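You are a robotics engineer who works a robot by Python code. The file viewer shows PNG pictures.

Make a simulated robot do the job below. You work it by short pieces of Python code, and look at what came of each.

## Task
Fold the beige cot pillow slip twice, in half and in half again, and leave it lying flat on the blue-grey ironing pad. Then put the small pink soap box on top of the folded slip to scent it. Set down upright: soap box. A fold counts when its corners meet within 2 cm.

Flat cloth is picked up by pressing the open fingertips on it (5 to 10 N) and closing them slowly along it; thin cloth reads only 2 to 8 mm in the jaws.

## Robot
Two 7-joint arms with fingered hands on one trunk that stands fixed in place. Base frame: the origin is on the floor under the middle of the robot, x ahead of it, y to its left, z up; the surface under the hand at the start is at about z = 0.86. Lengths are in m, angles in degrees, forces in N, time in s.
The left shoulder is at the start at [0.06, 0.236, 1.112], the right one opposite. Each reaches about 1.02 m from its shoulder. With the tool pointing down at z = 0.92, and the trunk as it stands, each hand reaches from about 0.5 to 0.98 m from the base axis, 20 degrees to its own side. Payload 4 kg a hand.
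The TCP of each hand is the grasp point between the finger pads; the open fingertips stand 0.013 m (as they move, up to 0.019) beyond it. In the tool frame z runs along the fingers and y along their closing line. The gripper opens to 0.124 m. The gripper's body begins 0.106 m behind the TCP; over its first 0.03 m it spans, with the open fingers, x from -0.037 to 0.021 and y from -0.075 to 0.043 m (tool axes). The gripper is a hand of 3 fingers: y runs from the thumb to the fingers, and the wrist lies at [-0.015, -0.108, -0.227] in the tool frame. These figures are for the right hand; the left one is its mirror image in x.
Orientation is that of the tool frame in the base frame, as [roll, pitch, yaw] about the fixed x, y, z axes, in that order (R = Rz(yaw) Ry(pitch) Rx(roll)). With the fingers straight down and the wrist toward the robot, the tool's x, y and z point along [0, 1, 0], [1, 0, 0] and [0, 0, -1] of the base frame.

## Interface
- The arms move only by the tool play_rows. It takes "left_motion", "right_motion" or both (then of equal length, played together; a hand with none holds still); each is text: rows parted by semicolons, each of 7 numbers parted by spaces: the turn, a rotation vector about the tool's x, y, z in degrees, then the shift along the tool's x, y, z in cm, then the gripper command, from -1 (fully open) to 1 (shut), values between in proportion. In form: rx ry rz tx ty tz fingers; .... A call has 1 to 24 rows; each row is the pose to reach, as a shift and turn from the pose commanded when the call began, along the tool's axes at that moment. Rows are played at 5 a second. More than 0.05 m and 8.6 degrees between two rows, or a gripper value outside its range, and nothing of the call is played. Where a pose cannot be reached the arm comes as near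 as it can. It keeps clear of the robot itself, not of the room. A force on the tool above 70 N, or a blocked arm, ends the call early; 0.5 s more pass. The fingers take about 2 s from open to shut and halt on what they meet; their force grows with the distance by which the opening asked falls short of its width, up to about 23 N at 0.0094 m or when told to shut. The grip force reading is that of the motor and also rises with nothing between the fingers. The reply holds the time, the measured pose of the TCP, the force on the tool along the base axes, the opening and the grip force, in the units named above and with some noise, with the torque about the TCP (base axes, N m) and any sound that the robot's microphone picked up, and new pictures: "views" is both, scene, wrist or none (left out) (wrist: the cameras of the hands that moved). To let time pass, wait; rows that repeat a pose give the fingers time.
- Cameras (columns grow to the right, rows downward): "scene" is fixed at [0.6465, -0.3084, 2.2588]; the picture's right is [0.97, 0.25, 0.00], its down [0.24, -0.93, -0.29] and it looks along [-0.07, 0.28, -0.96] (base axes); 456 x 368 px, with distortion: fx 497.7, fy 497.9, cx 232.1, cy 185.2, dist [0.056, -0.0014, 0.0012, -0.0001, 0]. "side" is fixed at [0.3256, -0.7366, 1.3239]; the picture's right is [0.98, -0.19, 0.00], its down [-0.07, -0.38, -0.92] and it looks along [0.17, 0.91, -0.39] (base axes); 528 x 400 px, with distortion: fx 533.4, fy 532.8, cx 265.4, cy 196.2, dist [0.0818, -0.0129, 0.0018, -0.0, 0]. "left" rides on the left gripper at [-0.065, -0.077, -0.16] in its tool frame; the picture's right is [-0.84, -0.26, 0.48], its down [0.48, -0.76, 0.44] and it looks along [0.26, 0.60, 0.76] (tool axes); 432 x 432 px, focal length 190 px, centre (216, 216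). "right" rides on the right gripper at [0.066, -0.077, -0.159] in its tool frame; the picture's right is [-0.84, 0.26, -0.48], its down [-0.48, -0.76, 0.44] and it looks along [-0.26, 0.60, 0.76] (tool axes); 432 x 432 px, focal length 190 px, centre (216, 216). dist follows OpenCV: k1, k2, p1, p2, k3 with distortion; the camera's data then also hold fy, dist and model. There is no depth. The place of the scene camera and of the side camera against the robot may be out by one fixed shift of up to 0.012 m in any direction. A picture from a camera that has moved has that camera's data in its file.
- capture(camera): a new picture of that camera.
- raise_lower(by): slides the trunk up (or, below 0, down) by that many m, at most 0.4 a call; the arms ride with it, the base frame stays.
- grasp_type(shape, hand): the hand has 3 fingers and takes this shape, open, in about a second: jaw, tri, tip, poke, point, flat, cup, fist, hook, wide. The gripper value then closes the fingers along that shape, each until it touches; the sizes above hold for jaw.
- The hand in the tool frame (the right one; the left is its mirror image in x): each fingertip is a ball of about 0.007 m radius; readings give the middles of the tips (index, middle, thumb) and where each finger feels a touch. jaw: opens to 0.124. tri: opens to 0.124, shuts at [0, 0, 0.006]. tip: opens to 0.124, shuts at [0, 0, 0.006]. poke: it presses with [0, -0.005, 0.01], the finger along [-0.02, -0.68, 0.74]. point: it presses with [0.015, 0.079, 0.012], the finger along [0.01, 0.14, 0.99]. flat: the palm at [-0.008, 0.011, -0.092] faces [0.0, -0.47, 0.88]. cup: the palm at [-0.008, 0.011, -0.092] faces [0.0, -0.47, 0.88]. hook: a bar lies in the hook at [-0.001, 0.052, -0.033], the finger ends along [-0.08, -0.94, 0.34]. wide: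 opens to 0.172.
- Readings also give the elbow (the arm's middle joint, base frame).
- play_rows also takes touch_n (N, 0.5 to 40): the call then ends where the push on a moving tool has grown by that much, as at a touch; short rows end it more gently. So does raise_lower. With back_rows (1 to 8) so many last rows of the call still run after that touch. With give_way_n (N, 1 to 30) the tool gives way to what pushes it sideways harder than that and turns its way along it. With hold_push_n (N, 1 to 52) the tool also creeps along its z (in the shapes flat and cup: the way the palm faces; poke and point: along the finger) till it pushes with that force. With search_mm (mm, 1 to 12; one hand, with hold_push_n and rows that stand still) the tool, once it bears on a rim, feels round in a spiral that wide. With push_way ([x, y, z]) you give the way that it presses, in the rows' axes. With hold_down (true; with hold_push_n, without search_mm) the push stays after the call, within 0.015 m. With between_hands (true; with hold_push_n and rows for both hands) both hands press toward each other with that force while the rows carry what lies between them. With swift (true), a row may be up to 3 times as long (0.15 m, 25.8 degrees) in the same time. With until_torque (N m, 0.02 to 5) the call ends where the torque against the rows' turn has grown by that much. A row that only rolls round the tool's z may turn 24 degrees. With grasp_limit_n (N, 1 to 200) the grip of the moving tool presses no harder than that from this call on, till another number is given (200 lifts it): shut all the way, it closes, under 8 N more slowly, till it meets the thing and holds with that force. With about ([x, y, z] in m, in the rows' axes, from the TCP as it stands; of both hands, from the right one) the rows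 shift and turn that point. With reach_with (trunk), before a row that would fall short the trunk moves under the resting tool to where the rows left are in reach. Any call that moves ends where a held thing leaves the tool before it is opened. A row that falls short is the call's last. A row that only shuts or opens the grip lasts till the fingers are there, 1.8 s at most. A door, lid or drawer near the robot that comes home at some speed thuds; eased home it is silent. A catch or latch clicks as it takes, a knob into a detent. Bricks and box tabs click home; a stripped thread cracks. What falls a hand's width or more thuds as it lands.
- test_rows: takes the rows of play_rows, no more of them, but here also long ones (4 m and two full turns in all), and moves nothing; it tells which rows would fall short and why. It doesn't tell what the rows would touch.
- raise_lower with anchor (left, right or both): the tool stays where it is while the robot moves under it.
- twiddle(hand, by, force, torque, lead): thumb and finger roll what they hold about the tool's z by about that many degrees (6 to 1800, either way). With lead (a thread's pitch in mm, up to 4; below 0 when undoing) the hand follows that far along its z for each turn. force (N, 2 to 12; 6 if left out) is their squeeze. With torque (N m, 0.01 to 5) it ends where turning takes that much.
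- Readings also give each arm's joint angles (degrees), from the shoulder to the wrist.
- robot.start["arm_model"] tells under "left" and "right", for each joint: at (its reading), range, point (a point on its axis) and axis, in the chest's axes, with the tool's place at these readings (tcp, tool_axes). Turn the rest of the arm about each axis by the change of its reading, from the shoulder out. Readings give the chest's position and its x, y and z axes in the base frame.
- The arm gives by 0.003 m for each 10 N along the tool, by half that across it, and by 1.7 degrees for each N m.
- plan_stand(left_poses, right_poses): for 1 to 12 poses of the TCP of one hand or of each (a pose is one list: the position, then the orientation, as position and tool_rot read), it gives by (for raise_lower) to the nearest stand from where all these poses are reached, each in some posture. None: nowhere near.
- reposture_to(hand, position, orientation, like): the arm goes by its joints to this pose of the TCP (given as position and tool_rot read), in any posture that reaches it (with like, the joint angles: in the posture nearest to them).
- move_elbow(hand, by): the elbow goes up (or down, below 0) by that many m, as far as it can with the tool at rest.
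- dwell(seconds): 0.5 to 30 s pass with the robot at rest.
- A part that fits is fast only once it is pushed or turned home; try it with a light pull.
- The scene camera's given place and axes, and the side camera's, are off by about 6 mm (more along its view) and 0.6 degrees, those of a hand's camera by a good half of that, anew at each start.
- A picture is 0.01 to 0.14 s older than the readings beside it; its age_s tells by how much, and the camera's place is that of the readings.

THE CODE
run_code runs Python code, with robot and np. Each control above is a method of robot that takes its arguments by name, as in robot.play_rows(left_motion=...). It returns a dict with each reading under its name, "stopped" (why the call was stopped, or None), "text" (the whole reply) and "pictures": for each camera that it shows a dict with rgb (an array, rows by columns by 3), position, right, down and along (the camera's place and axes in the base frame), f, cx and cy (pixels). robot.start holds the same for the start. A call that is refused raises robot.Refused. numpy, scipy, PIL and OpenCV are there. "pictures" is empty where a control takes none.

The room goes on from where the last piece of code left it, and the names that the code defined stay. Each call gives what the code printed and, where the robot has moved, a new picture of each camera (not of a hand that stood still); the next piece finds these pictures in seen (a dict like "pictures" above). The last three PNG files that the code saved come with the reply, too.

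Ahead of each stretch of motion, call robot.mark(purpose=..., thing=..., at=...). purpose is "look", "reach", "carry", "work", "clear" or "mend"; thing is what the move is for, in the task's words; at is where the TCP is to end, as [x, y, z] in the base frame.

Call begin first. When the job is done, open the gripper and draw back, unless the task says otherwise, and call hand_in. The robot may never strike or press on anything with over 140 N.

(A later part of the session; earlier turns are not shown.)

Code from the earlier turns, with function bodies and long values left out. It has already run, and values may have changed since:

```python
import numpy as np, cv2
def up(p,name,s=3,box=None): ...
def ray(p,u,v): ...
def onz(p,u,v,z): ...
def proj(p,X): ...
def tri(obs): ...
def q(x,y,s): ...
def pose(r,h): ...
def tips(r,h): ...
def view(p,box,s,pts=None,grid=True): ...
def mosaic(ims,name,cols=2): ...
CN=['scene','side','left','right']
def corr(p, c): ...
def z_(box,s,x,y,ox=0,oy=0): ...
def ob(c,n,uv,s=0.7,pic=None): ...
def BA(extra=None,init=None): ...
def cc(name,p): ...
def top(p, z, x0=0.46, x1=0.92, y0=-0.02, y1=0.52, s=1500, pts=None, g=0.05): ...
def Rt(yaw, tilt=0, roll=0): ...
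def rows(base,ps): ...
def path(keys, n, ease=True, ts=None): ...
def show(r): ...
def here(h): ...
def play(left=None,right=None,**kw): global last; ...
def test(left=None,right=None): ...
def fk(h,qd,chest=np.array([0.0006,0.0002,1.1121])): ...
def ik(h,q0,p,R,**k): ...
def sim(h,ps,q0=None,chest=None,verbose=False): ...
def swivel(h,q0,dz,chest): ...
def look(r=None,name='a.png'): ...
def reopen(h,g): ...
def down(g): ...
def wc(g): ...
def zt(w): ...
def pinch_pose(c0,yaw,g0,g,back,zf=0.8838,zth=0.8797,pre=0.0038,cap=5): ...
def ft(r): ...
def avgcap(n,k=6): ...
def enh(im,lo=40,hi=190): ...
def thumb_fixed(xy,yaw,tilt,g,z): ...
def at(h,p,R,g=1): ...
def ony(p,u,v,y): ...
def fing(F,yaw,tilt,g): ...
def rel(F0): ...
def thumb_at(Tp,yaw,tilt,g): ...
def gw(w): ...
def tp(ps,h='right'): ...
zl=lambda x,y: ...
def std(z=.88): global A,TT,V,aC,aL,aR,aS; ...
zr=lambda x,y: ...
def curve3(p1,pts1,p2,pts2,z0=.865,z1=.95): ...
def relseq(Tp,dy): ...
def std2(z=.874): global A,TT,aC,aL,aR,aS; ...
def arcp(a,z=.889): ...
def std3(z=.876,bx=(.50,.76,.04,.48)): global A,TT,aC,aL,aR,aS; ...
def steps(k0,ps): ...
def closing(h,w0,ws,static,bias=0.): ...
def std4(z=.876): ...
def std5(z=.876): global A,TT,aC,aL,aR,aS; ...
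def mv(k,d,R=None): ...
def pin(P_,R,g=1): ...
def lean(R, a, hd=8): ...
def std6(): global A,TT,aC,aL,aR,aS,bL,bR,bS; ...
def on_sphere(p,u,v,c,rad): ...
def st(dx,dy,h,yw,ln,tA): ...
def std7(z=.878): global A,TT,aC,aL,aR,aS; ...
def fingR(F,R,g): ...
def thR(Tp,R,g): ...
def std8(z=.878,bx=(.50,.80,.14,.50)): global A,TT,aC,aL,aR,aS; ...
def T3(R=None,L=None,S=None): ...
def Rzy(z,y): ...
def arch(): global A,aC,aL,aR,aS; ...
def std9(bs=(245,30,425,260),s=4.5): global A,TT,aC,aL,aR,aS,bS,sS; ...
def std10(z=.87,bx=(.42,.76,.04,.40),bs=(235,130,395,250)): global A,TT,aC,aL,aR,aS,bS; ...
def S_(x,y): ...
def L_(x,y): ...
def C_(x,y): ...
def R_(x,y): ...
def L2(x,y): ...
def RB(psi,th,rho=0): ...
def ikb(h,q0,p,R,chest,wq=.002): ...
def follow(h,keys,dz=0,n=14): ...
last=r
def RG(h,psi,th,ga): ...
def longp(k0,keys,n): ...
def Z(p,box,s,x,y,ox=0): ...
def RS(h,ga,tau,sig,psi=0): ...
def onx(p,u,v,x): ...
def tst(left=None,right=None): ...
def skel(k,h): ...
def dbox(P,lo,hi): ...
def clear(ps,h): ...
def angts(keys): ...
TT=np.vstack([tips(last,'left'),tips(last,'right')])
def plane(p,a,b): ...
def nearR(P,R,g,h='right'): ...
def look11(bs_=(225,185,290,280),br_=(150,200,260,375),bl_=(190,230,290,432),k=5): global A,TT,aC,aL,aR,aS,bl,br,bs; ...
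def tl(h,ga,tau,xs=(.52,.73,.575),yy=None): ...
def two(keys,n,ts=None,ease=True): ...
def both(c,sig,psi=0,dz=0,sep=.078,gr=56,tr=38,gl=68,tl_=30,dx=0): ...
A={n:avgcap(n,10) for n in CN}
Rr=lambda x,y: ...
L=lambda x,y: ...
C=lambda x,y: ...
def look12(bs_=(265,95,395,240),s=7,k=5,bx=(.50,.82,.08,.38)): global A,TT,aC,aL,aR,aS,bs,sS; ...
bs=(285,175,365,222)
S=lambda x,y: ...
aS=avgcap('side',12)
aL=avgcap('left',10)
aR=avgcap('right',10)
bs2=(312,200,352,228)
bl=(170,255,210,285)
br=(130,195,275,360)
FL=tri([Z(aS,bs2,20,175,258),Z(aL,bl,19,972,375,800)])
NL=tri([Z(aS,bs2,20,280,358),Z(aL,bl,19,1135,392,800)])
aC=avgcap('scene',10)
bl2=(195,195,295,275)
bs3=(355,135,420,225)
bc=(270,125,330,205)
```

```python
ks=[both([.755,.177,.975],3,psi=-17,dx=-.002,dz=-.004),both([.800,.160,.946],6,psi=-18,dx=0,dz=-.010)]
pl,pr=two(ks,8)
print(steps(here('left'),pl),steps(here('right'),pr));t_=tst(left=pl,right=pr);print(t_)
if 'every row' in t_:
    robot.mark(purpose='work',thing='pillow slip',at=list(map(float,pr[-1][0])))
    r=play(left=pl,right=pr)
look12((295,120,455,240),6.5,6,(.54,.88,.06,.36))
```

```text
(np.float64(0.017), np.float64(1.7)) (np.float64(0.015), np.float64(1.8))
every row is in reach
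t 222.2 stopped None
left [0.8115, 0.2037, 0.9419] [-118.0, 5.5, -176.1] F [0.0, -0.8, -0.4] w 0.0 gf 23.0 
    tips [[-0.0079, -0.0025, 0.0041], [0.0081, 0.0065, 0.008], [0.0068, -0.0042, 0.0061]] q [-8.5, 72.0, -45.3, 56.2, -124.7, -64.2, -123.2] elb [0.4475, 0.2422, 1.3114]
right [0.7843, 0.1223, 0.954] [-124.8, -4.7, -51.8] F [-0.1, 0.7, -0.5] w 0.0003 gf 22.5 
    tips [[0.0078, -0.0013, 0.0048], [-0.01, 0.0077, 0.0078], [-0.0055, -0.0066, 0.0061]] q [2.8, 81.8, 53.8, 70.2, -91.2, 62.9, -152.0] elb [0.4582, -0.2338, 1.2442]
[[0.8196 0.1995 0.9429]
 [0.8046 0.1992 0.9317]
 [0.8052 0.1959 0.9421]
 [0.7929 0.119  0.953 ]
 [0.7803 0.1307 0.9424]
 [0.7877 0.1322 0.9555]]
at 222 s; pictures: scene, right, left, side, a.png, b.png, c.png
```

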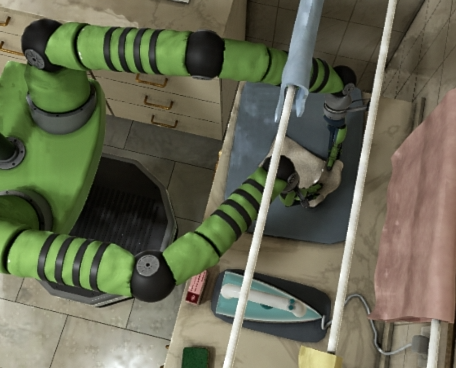

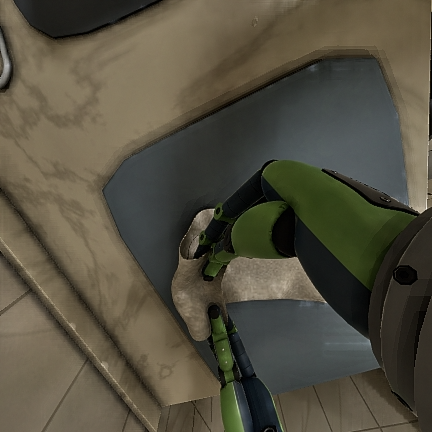

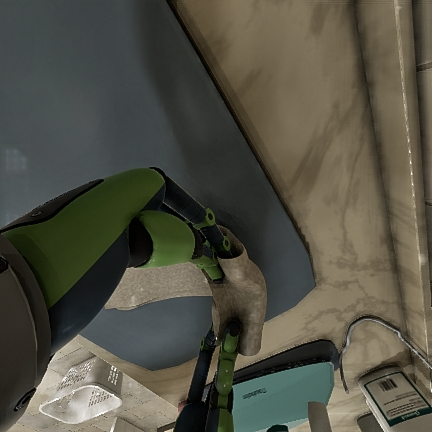

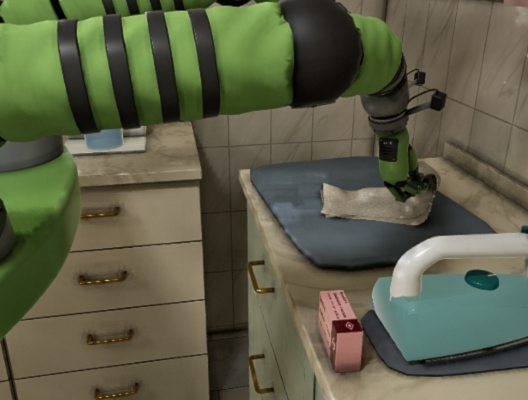

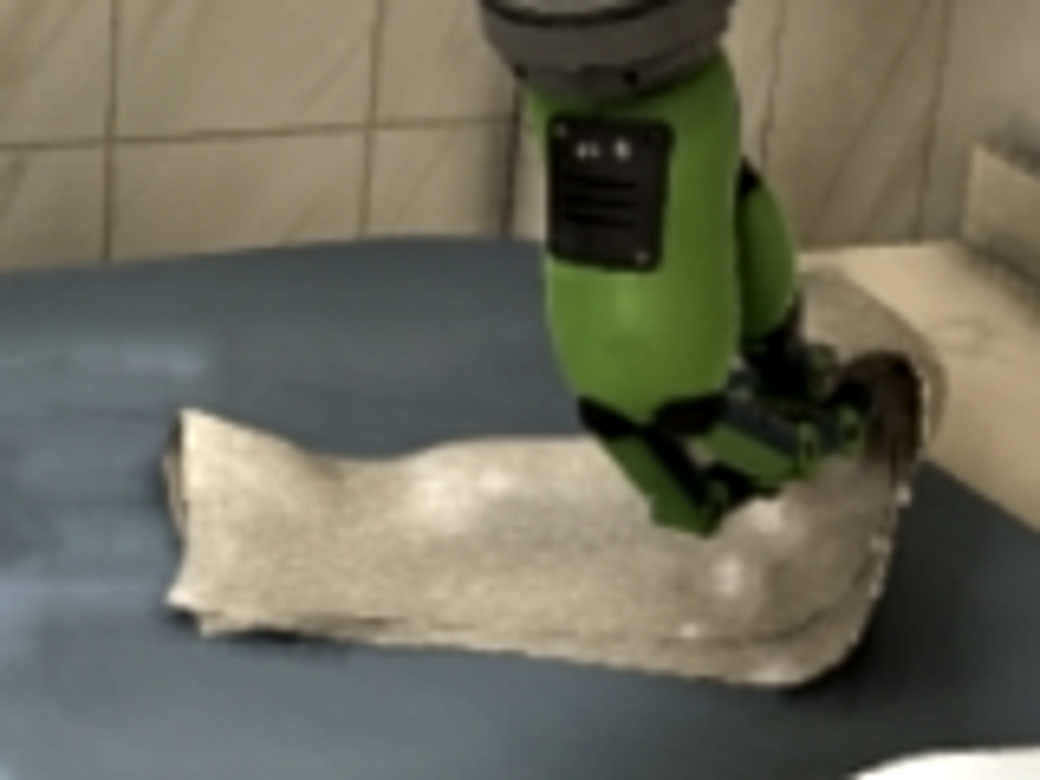

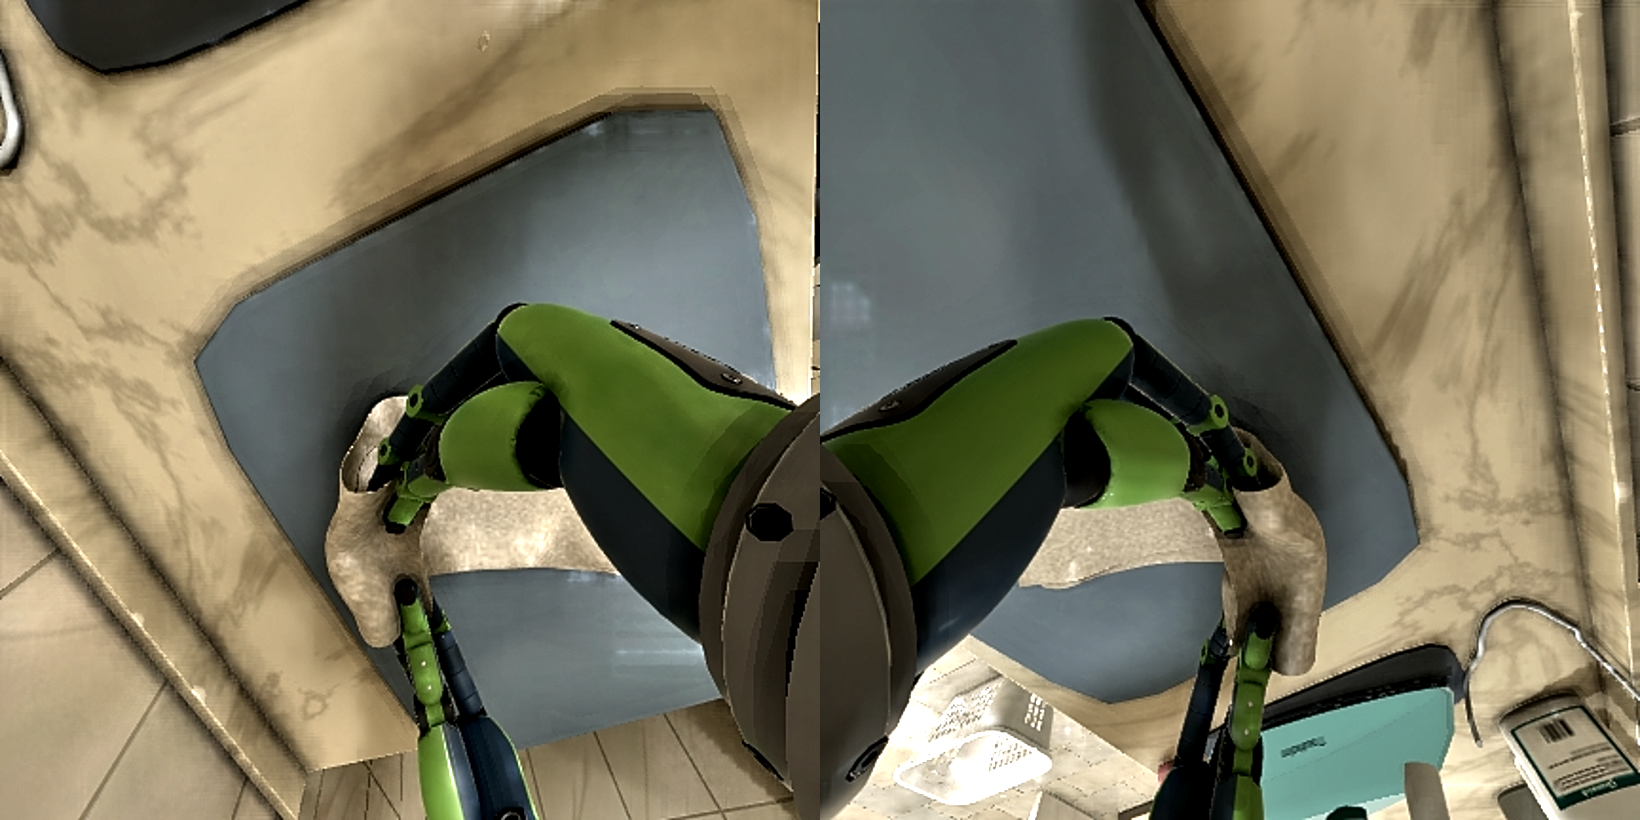

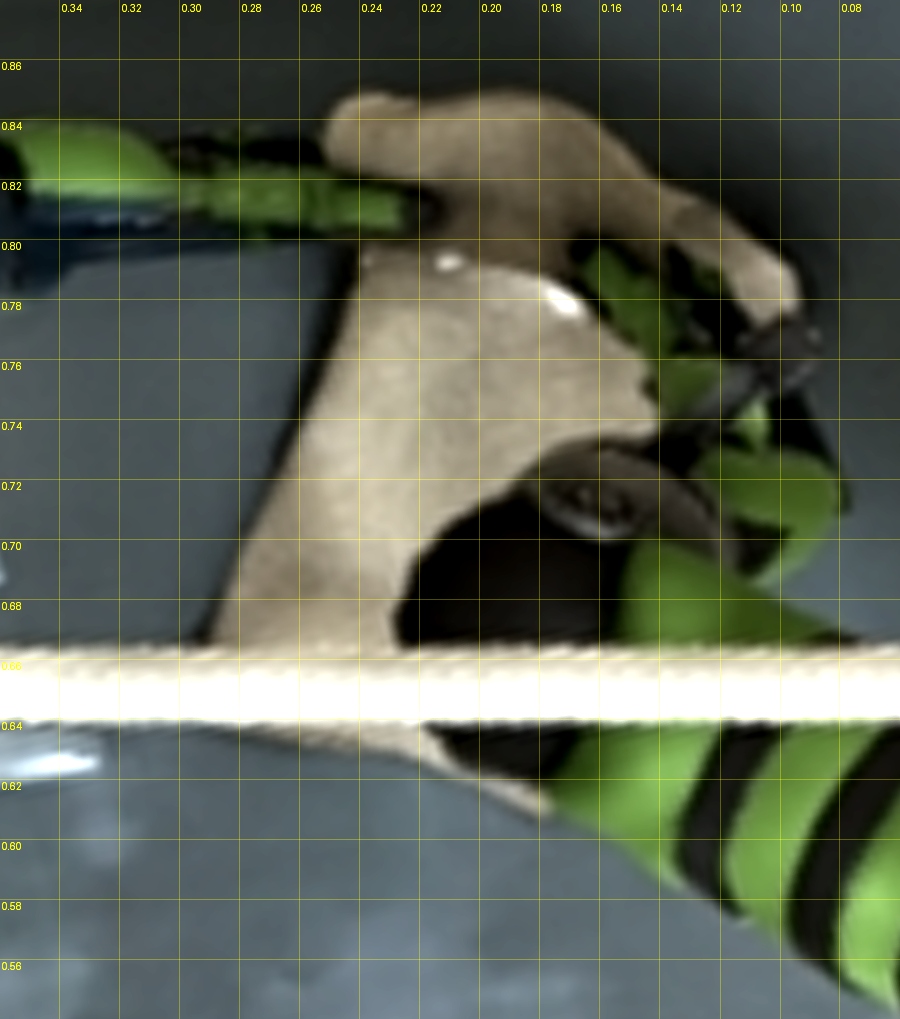

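```python
ks=[both([.755,.177,.947],0,psi=-18,dx=-.002,dz=-.006),both([.700,.197,.940],-5,psi=-17,dx=-.005,dz=0)]
pl,pr=two(ks,9)
print(steps(here('left'),pl),steps(here('right'),pr));t_=tst(left=pl,right=pr);print(t_)
print(min((skel(k,'left')[0][:,2]-skel(k,'left')[1]).min() for k in pl))
if 'every row' in t_:
    robot.mark(purpose='work',thing='pillow slip',at=list(map(float,pr[-1][0])))
    r=play(left=pl,right=pr)
def look13(bs_=(300,130,440,235),s=7.5,k=8,bx=(.56,.86,.06,.36),br_=(90,170,290,380),bl_=(150,170,350,380)):
    global A,aL,aR,aS,aC,TT,bs,sS,br,bl
    bs,sS,br,bl=bs_,s,br_,bl_
    A={n:avgcap(n,k) for n in CN};aL,aR,aS,aC=A['left'],A['right'],A['side'],A['scene']
    TT=np.vstack([tips(last,'left'),tips(last,'right')]);print(TT)
    enh(view(aS,bs,s),5,190).save('a.png')
    mosaic([enh(view(aR,br,4),10,150),enh(view(aL,bl,4),10,150)],'b.png')
    enh(top(aC,.885,*bx,3000,None,.02),10,200).save('c.png')
look13()
```

```text
(np.float64(0.0163), np.float64(1.9)) (np.float64(0.0153), np.float64(1.9))
every row is in reach
0.9190239654987055
t 224.7 stopped None
left [0.7087, 0.2411, 0.9421] [-122.3, -4.3, -174.9] F [-0.2, -0.1, -0.3] w 0.0 gf 23.5 
    tips [[-0.0079, -0.0025, 0.0041], [0.0081, 0.0065, 0.008], [0.0068, -0.0042, 0.0061]] q [-14.2, 64.5, -50.1, 76.6, -129.4, -64.7, -126.6] elb [0.4259, 0.2294, 1.3692]
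right [0.6871, 0.1559, 0.9436] [-130.7, 4.4, -51.3] F [1.4, 0.1, -0.3] w 0.0003 gf 22.6 
    tips [[0.0078, -0.0013, 0.0048], [-0.01, 0.0077, 0.0078], [-0.0055, -0.0066, 0.0061]] q [4.8, 82.4, 58.1, 80.8, -86.3, 66.6, -144.7] elb [0.4582, -0.247, 1.2408]
[[0.717  0.237  0.9414]
 [0.7002 0.237  0.933 ]
 [0.7026 0.2331 0.9429]
 [0.6954 0.1528 0.9409]
 [0.681  0.1649 0.9335]
 [0.6907 0.1657 0.945 ]]
at 225 s; pictures: scene, right, left, side, a.png, b.png, c.png
```

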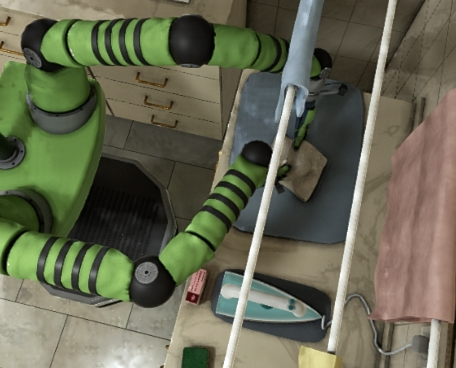

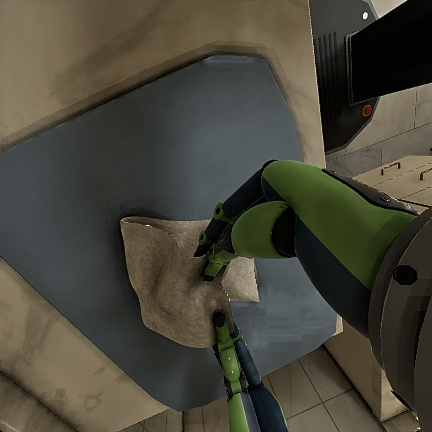

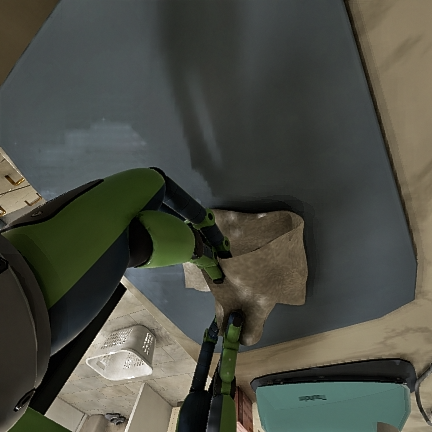

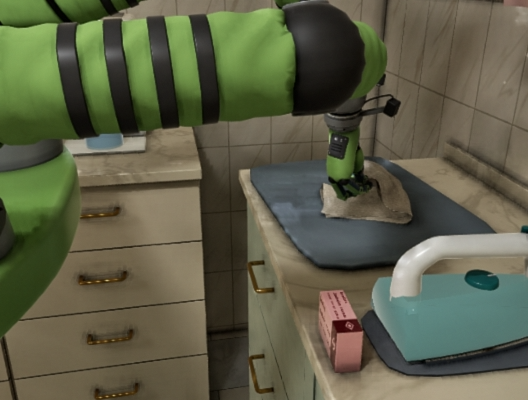

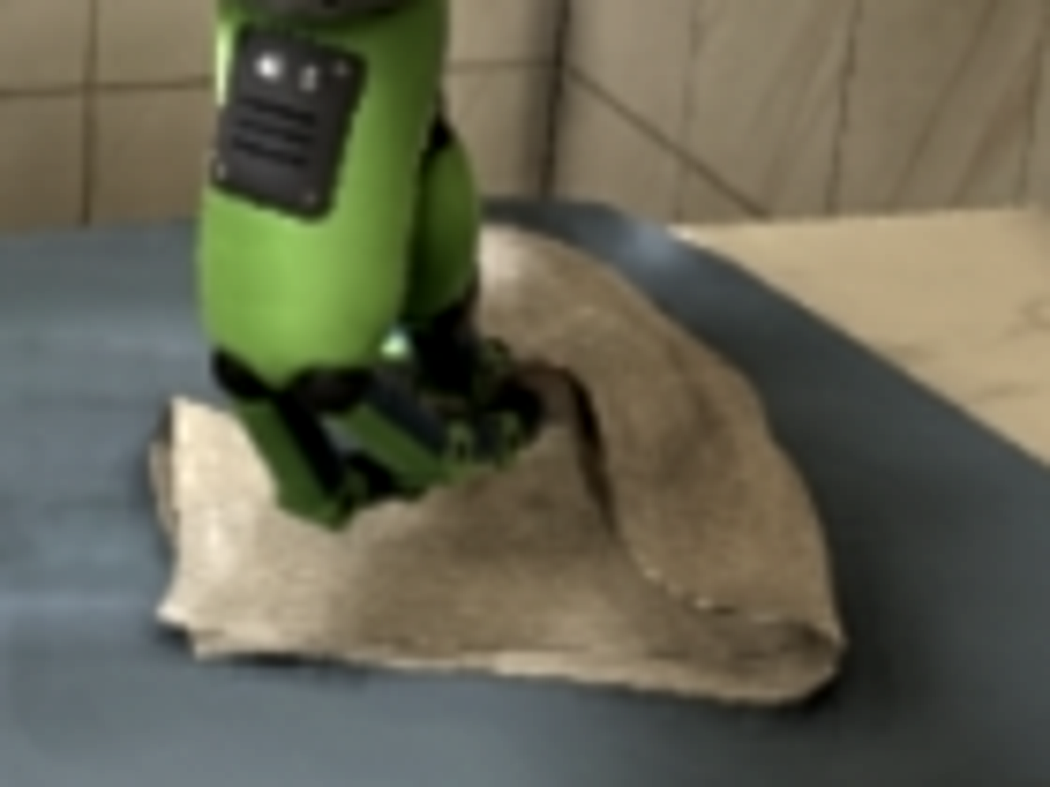

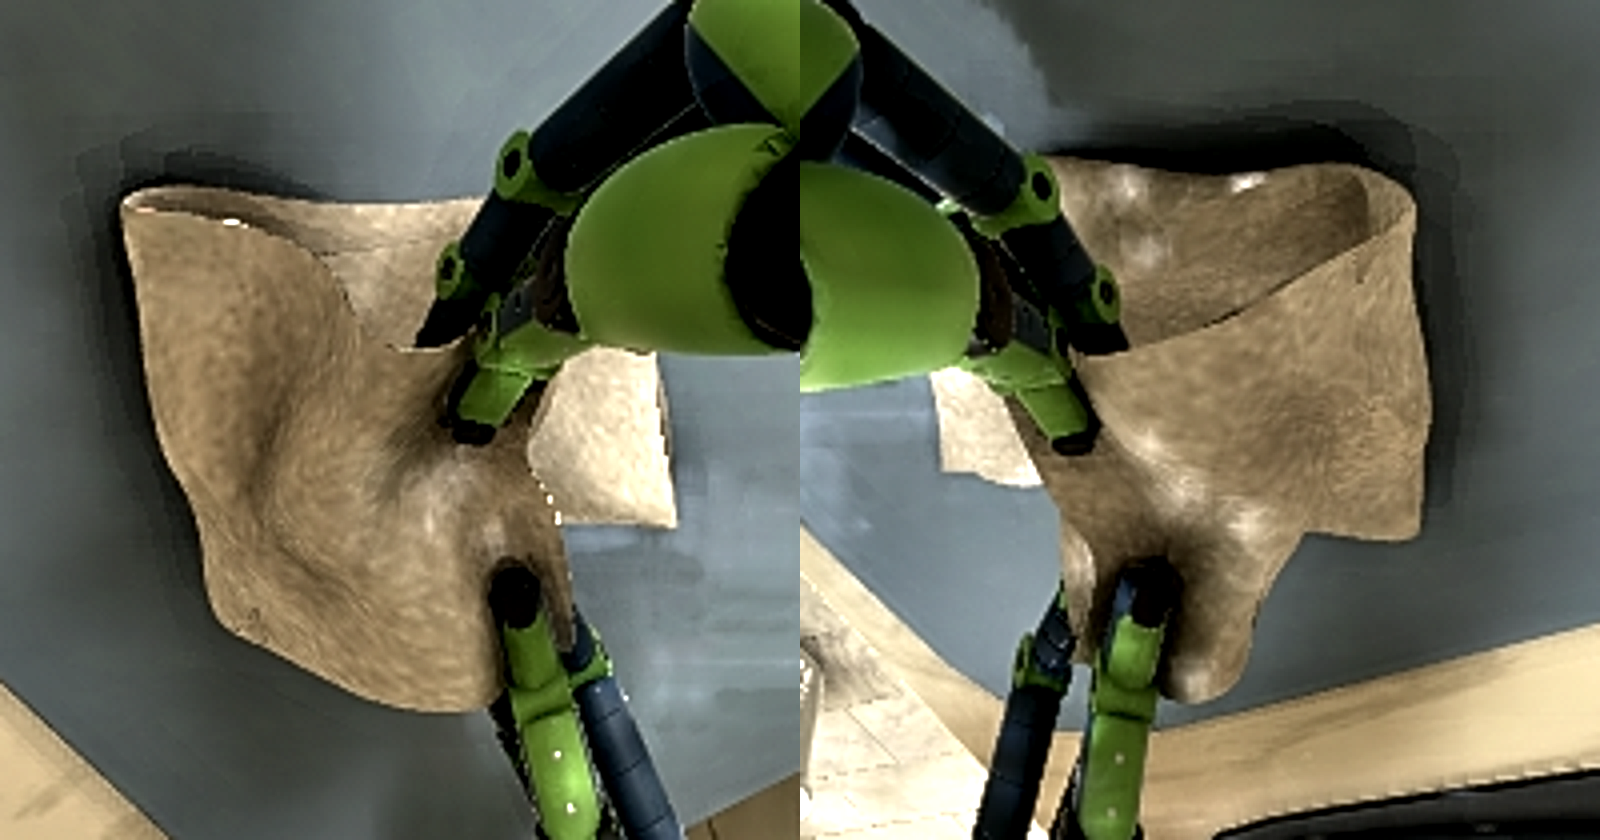

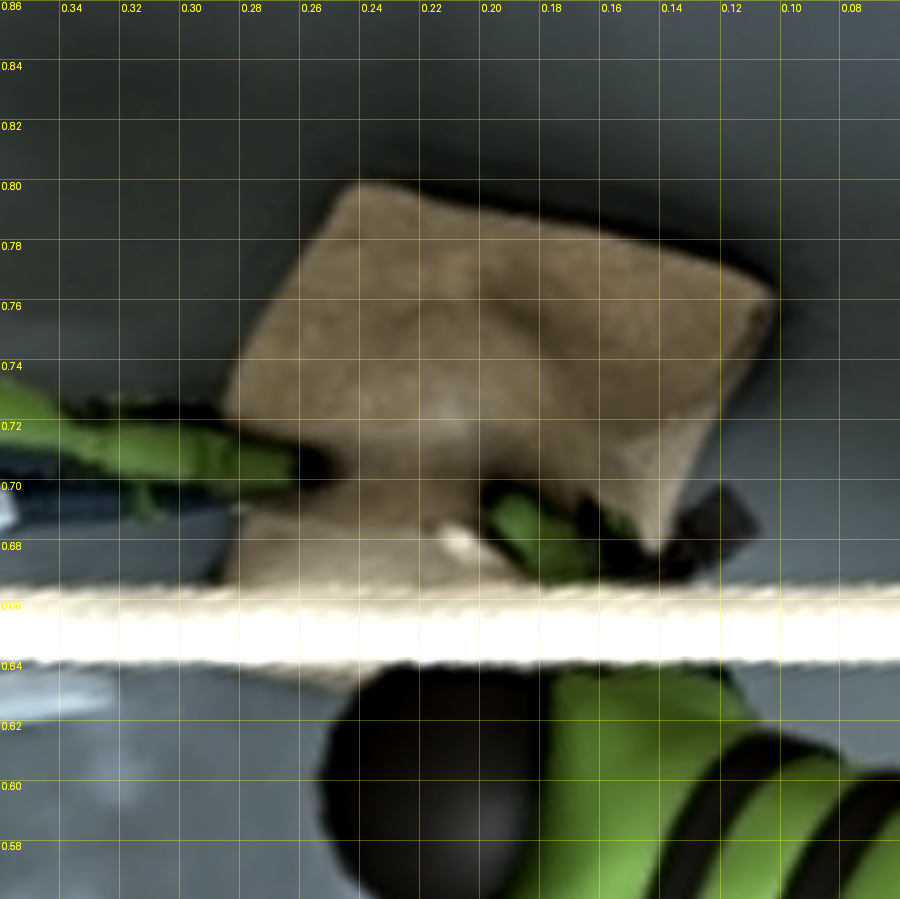

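```python
ks=[both([.672,.207,.930],-7,psi=-17,dx=-.006,dz=.002,tl_=34),both([.660,.211,.914],-8,psi=-17,dx=-.006,dz=.005,tl_=38)]
pl,pr=two(ks,6)
print(steps(here('left'),pl),steps(here('right'),pr));t_=tst(left=pl,right=pr);print(t_)
print(min((skel(k,'left')[0][:,2]-skel(k,'left')[1]).min() for k in pl),min((skel(k,'right')[0][:,2]-skel(k,'right')[1]).min() for k in pr))
if 'every row' in t_:
    robot.mark(purpose='work',thing='pillow slip',at=list(map(float,pr[-1][0])))
    r=play(left=pl,right=pr)
look13()
```

```text
(np.float64(0.0106), np.float64(2.1)) (np.float64(0.0111), np.float64(0.7))
every row is in reach
0.8994985988554544 0.8951856320879398
t 226.5 stopped None
left [0.669, 0.255, 0.918] [-131.4, -7.1, -174.7] F [-0.6, -0.8, 0.5] w 0.0 gf 23.4 
    tips [[-0.0079, -0.0025, 0.0041], [0.0081, 0.0065, 0.008], [0.0068, -0.0042, 0.0061]] q [-19.7, 65.1, -54.3, 84.1, -133.8, -59.7, -125.1] elb [0.4179, 0.1959, 1.3805]
right [0.6485, 0.1713, 0.9145] [-132.2, 6.7, -51.3] F [-0.3, 1.3, 0.2] w 0.0003 gf 22.5 
    tips [[0.0078, -0.0013, 0.0048], [-0.01, 0.0077, 0.0078], [-0.0055, -0.0066, 0.0061]] q [4.8, 83.7, 56.3, 85.0, -86.4, 64.2, -140.3] elb [0.4612, -0.2445, 1.2292]
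[[0.6771 0.251  0.9162]
 [0.6599 0.2524 0.9089]
 [0.6629 0.247  0.918 ]
 [0.6566 0.1682 0.9113]
 [0.642  0.1804 0.9048]
 [0.6521 0.1811 0.9159]]
at 226 s; pictures: scene, right, left, side, a.png, b.png, c.png
```

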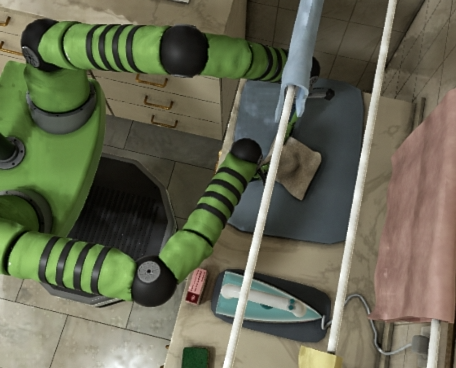

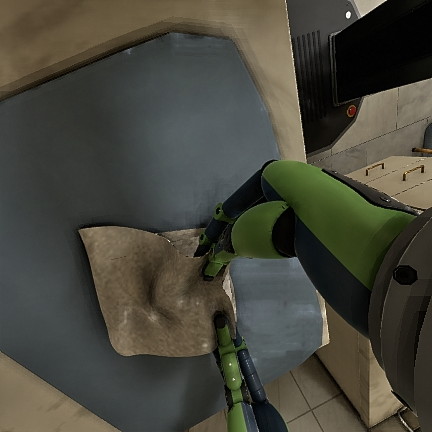

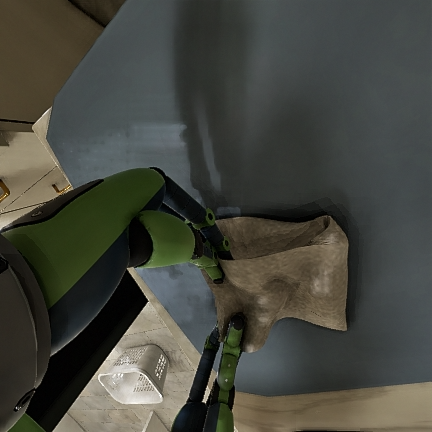

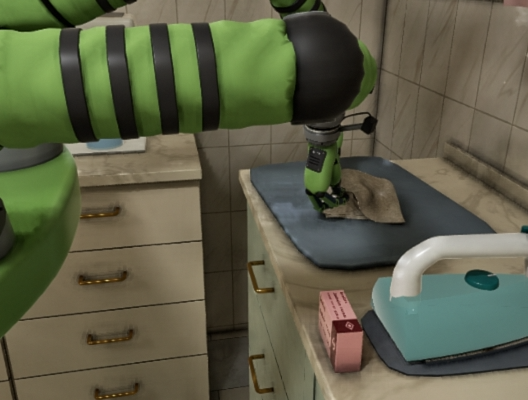

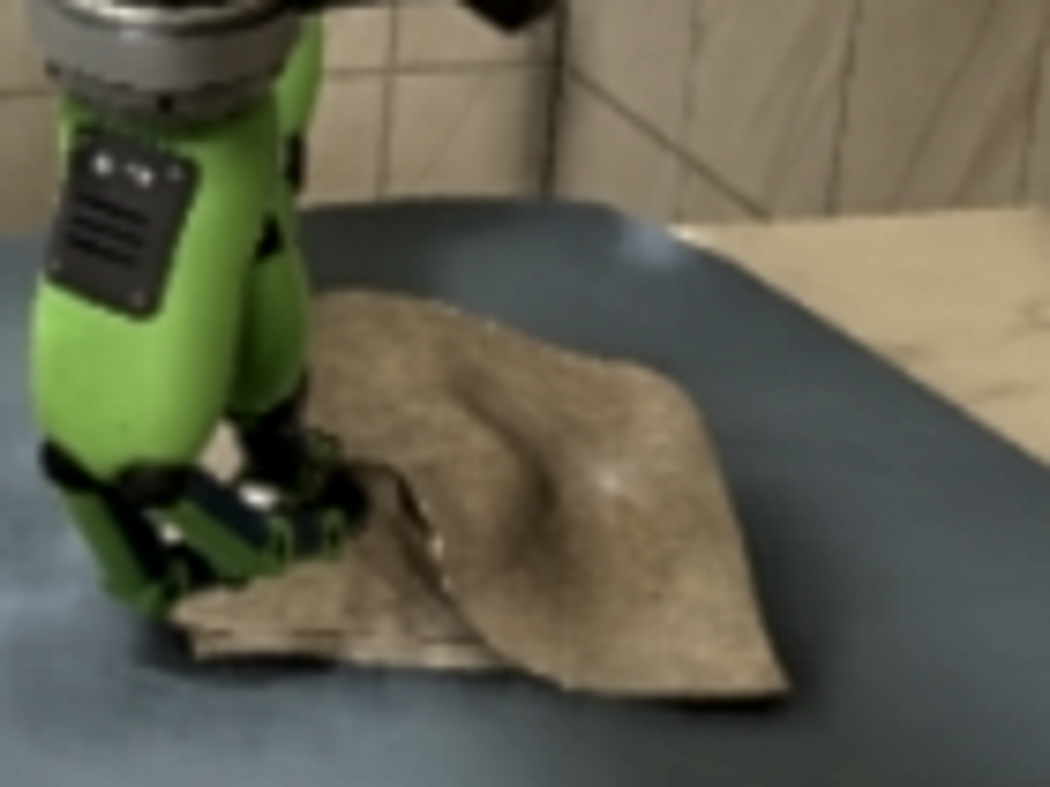

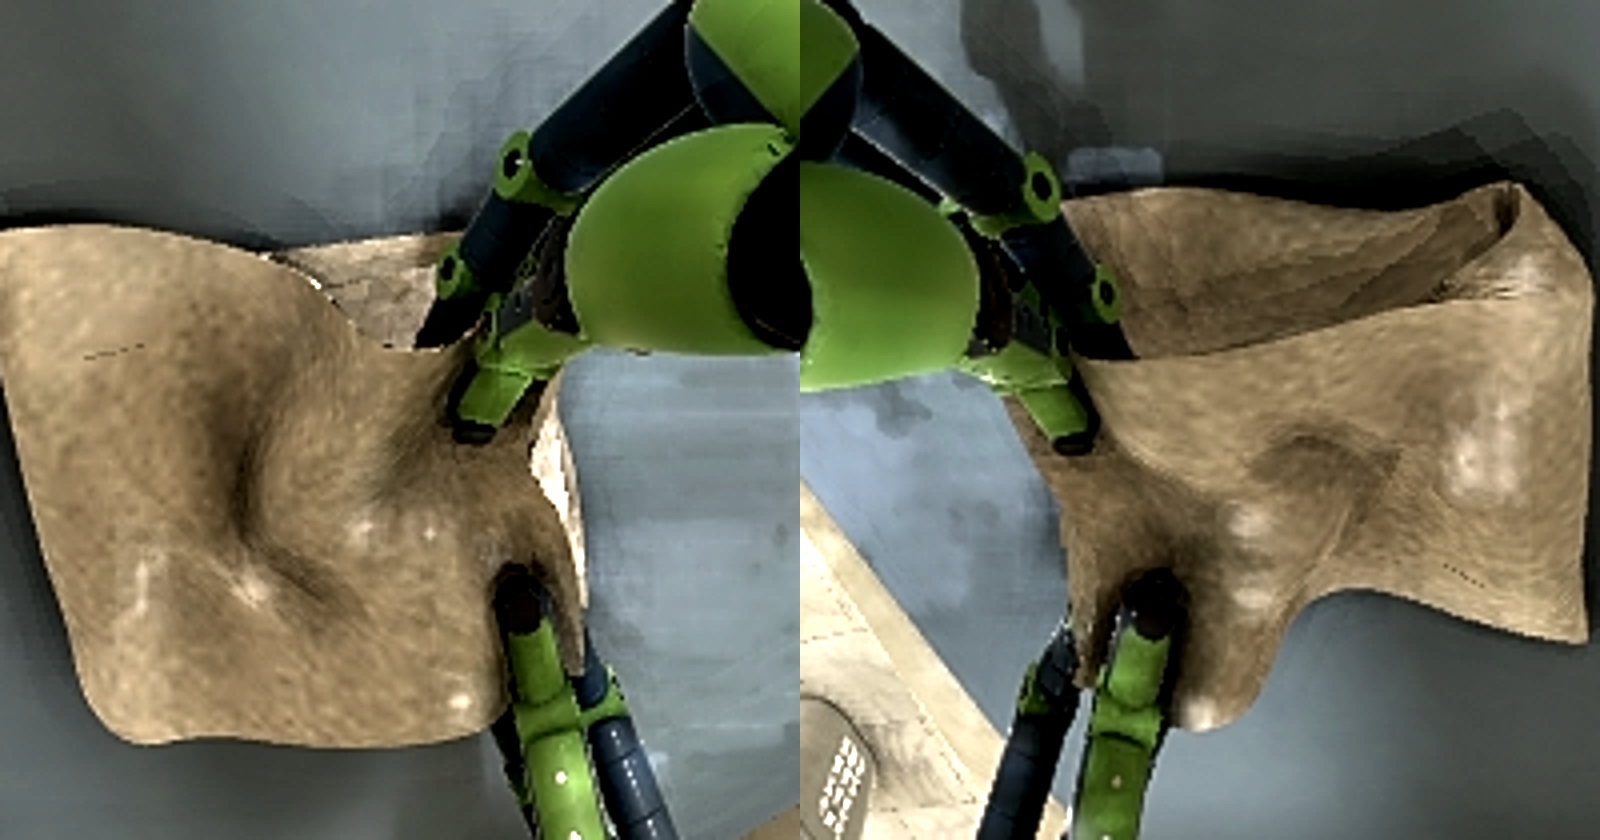

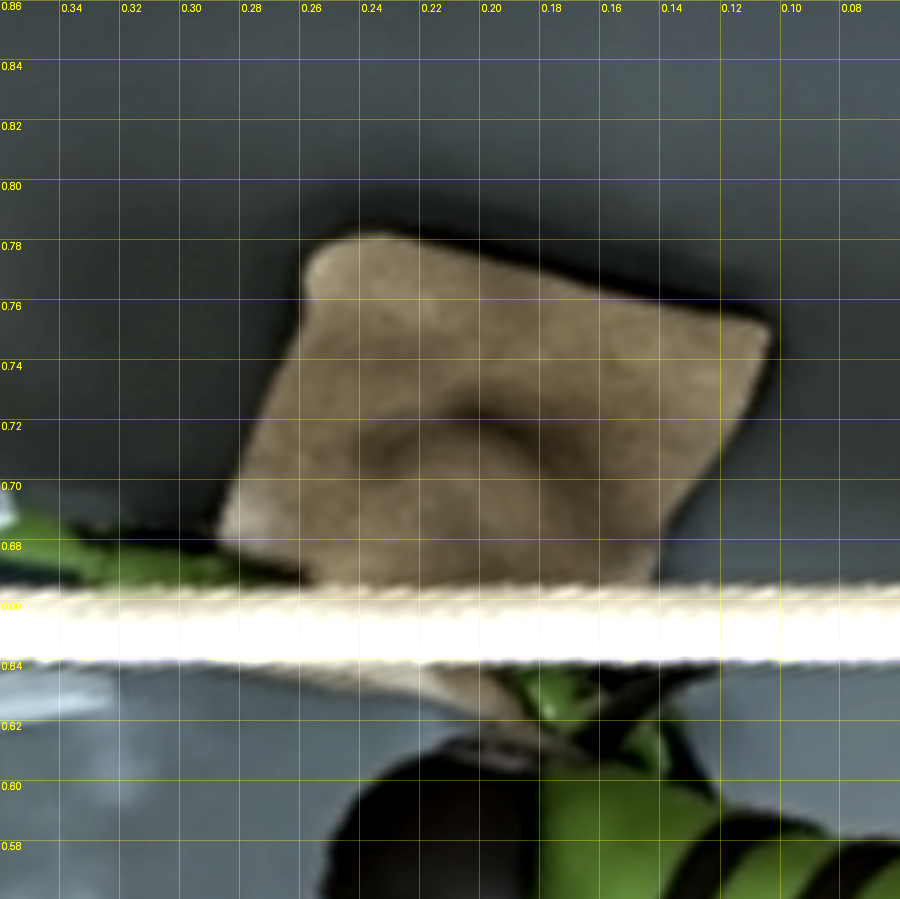

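```python
ks=[both([.715,.192,.942],-3,psi=-17,dx=-.004,dz=0,tl_=35),both([.785,.166,.946],5,psi=-18,dx=0,dz=-.008,tl_=32)]
pl,pr=two(ks,9)
kb=[ks[-1],both([.750,.179,.947],0,psi=-18,dx=-.002,dz=-.005,tl_=33),both([.705,.195,.936],-6,psi=-17,dx=-.004,dz=0,tl_=36),both([.696,.198,.912],-10,psi=-17,dx=-.005,dz=.004,tl_=39)]
pl+=path([k[0] for k in kb],11);pr+=path([k[1] for k in kb],11)
print(steps(here('left'),pl),steps(here('right'),pr));t_=tst(left=pl,right=pr);print(t_)
if 'every row' in t_:
    robot.mark(purpose='mend',thing='pillow slip',at=list(map(float,pr[-1][0])))
    r=play(left=pl,right=pr)
look13(br_=(70,170,270,380),bl_=(170,170,370,380))
```

```text
(np.float64(0.0202), np.float64(2.5)) (np.float64(0.0194), np.float64(2.2))
every row is in reach
t 230.8 stopped None
left [0.705, 0.2403, 0.9173] [-132.8, -9.1, -174.7] F [0.4, -1.0, 0.2] w 0.0 gf 23.2 
    tips [[-0.0079, -0.0025, 0.0041], [0.0081, 0.0065, 0.008], [0.0068, -0.0042, 0.0061]] q [-18.1, 70.4, -54.7, 73.0, -135.2, -65.5, -118.3] elb [0.4314, 0.1906, 1.3502]
right [0.6832, 0.1568, 0.9114] [-133.6, 8.4, -51.5] F [-0.1, 0.3, -1.2] w 0.0003 gf 23.4 
    tips [[0.0078, -0.0013, 0.0048], [-0.01, 0.0077, 0.0078], [-0.0055, -0.0066, 0.0061]] q [5.9, 86.3, 58.1, 77.4, -83.8, 66.2, -148.4] elb [0.4605, -0.2471, 1.2179]
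[[0.7131 0.2363 0.9151]
 [0.6956 0.238  0.9085]
 [0.6988 0.2324 0.9173]
 [0.6912 0.1538 0.9079]
 [0.6763 0.166  0.902 ]
 [0.6869 0.1666 0.9128]]
at 231 s; pictures: scene, right, left, side, a.png, b.png, c.png
```

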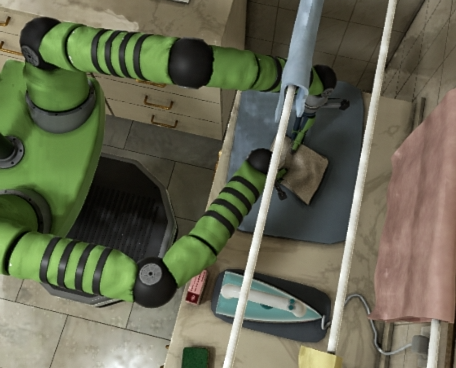

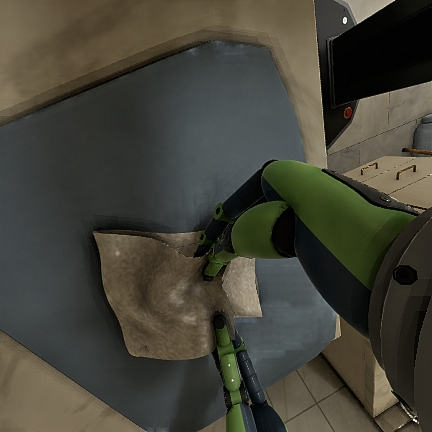

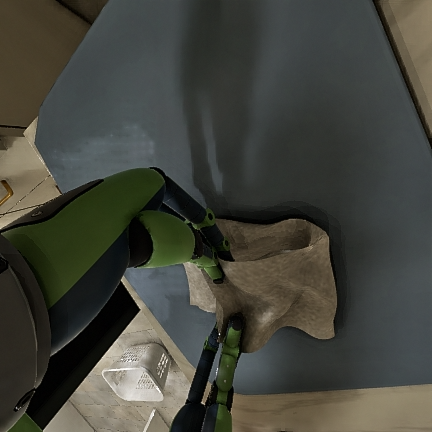

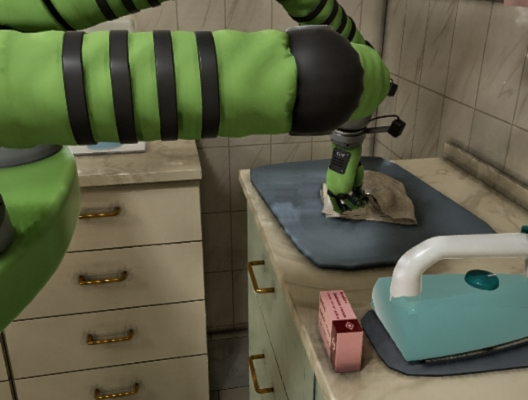

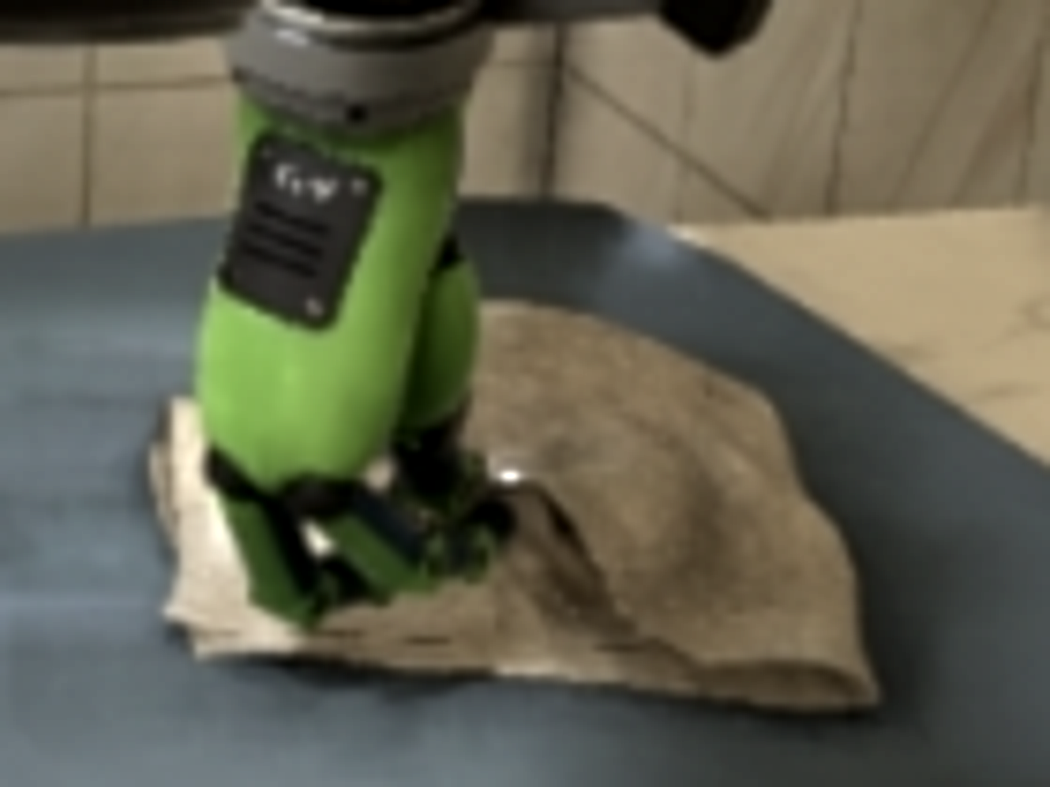

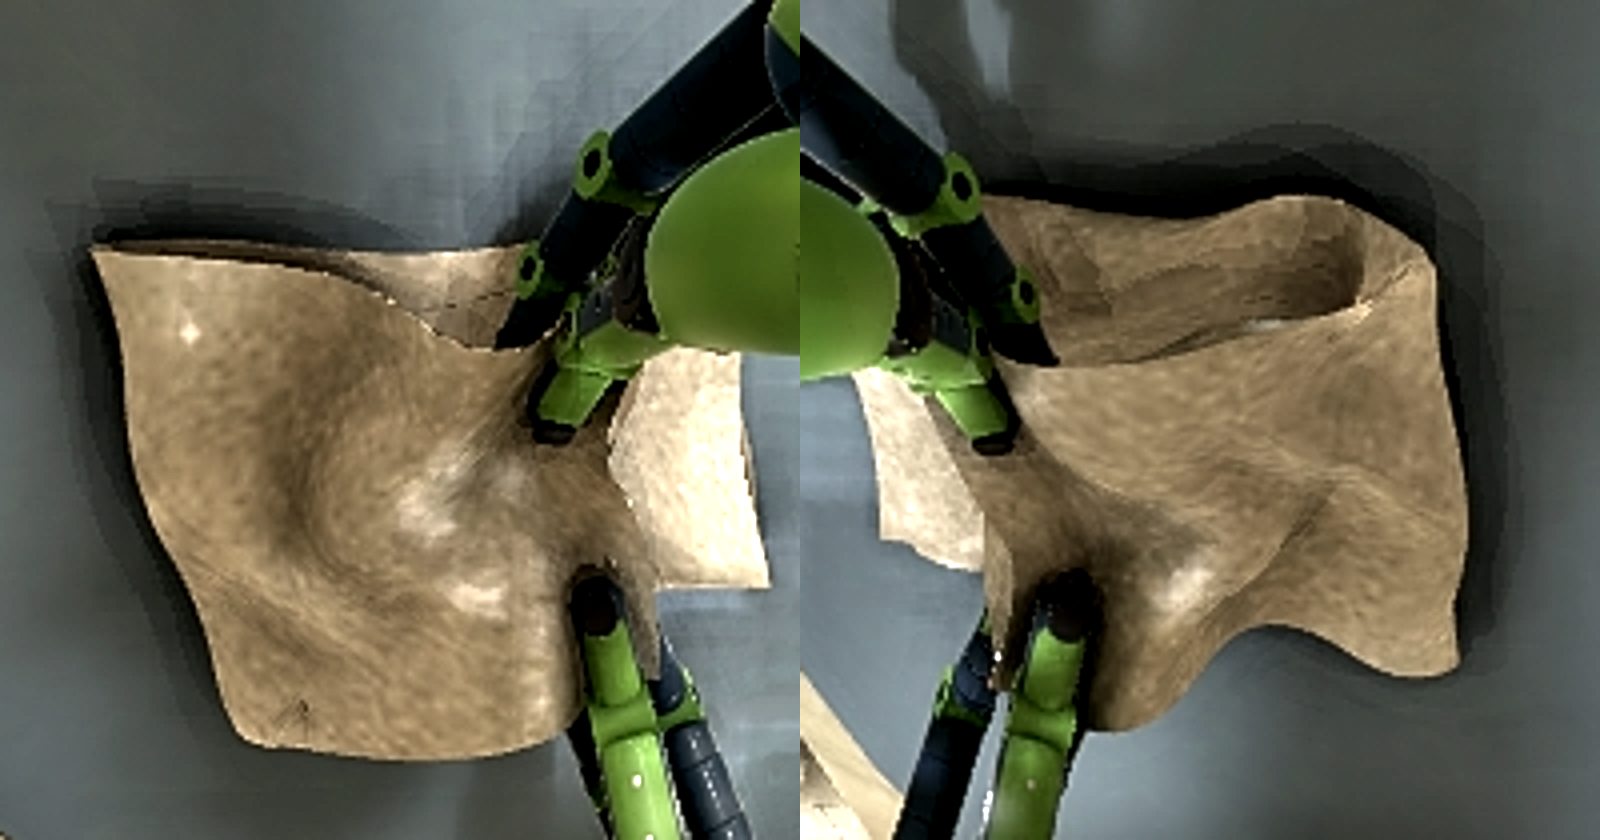

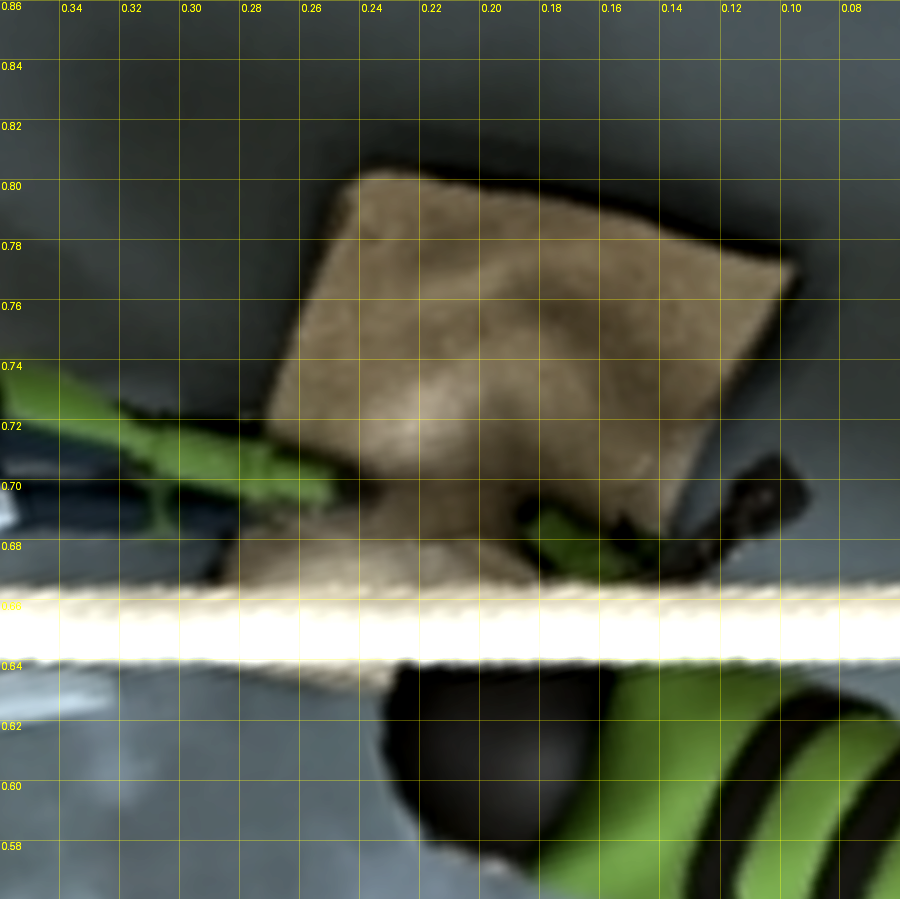

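```python
ks=[both([.684,.202,.910],-12,psi=-17,dx=-.005,dz=.004,tl_=39)]
pl,pr=two(ks,5)
robot.mark(purpose='work',thing='pillow slip',at=list(map(float,pr[-1][0])))
r=play(left=pl,right=pr,grasp_limit_n=3)
look13(br_=(70,170,270,380),bl_=(170,170,370,380))
```

```text
t 232.6 stopped None
left [0.6931, 0.2457, 0.9142] [-133.6, -10.9, -174.5] F [0.9, -1.2, -0.5] w 0.0 gf 3.2 
    tips [[-0.0087, -0.002, 0.0041], [0.008, 0.0078, 0.0083], [0.0061, -0.0066, 0.0057]] q [-18.2, 70.4, -55.2, 73.9, -136.2, -66.5, -118.2] elb [0.432, 0.1918, 1.3511]
right [0.6702, 0.1611, 0.91] [-134.5, 10.2, -51.6] F [0.8, 1.3, 0.4] w 0.0003 gf 3.4 
    tips [[0.009, 0.0012, 0.0057], [-0.0082, 0.0055, 0.0079], [-0.0056, -0.0085, 0.0068]] q [6.1, 86.5, 58.5, 78.2, -82.2, 66.3, -148.1] elb [0.4551, -0.2483, 1.2157]
[[0.7018 0.2422 0.9112]
 [0.6832 0.2441 0.9045]
 [0.6881 0.2365 0.9162]
 [0.6777 0.1568 0.9036]
 [0.6655 0.1698 0.9021]
 [0.6754 0.172  0.9123]]
at 233 s; pictures: scene, right, left, side, a.png, b.png, c.png
```

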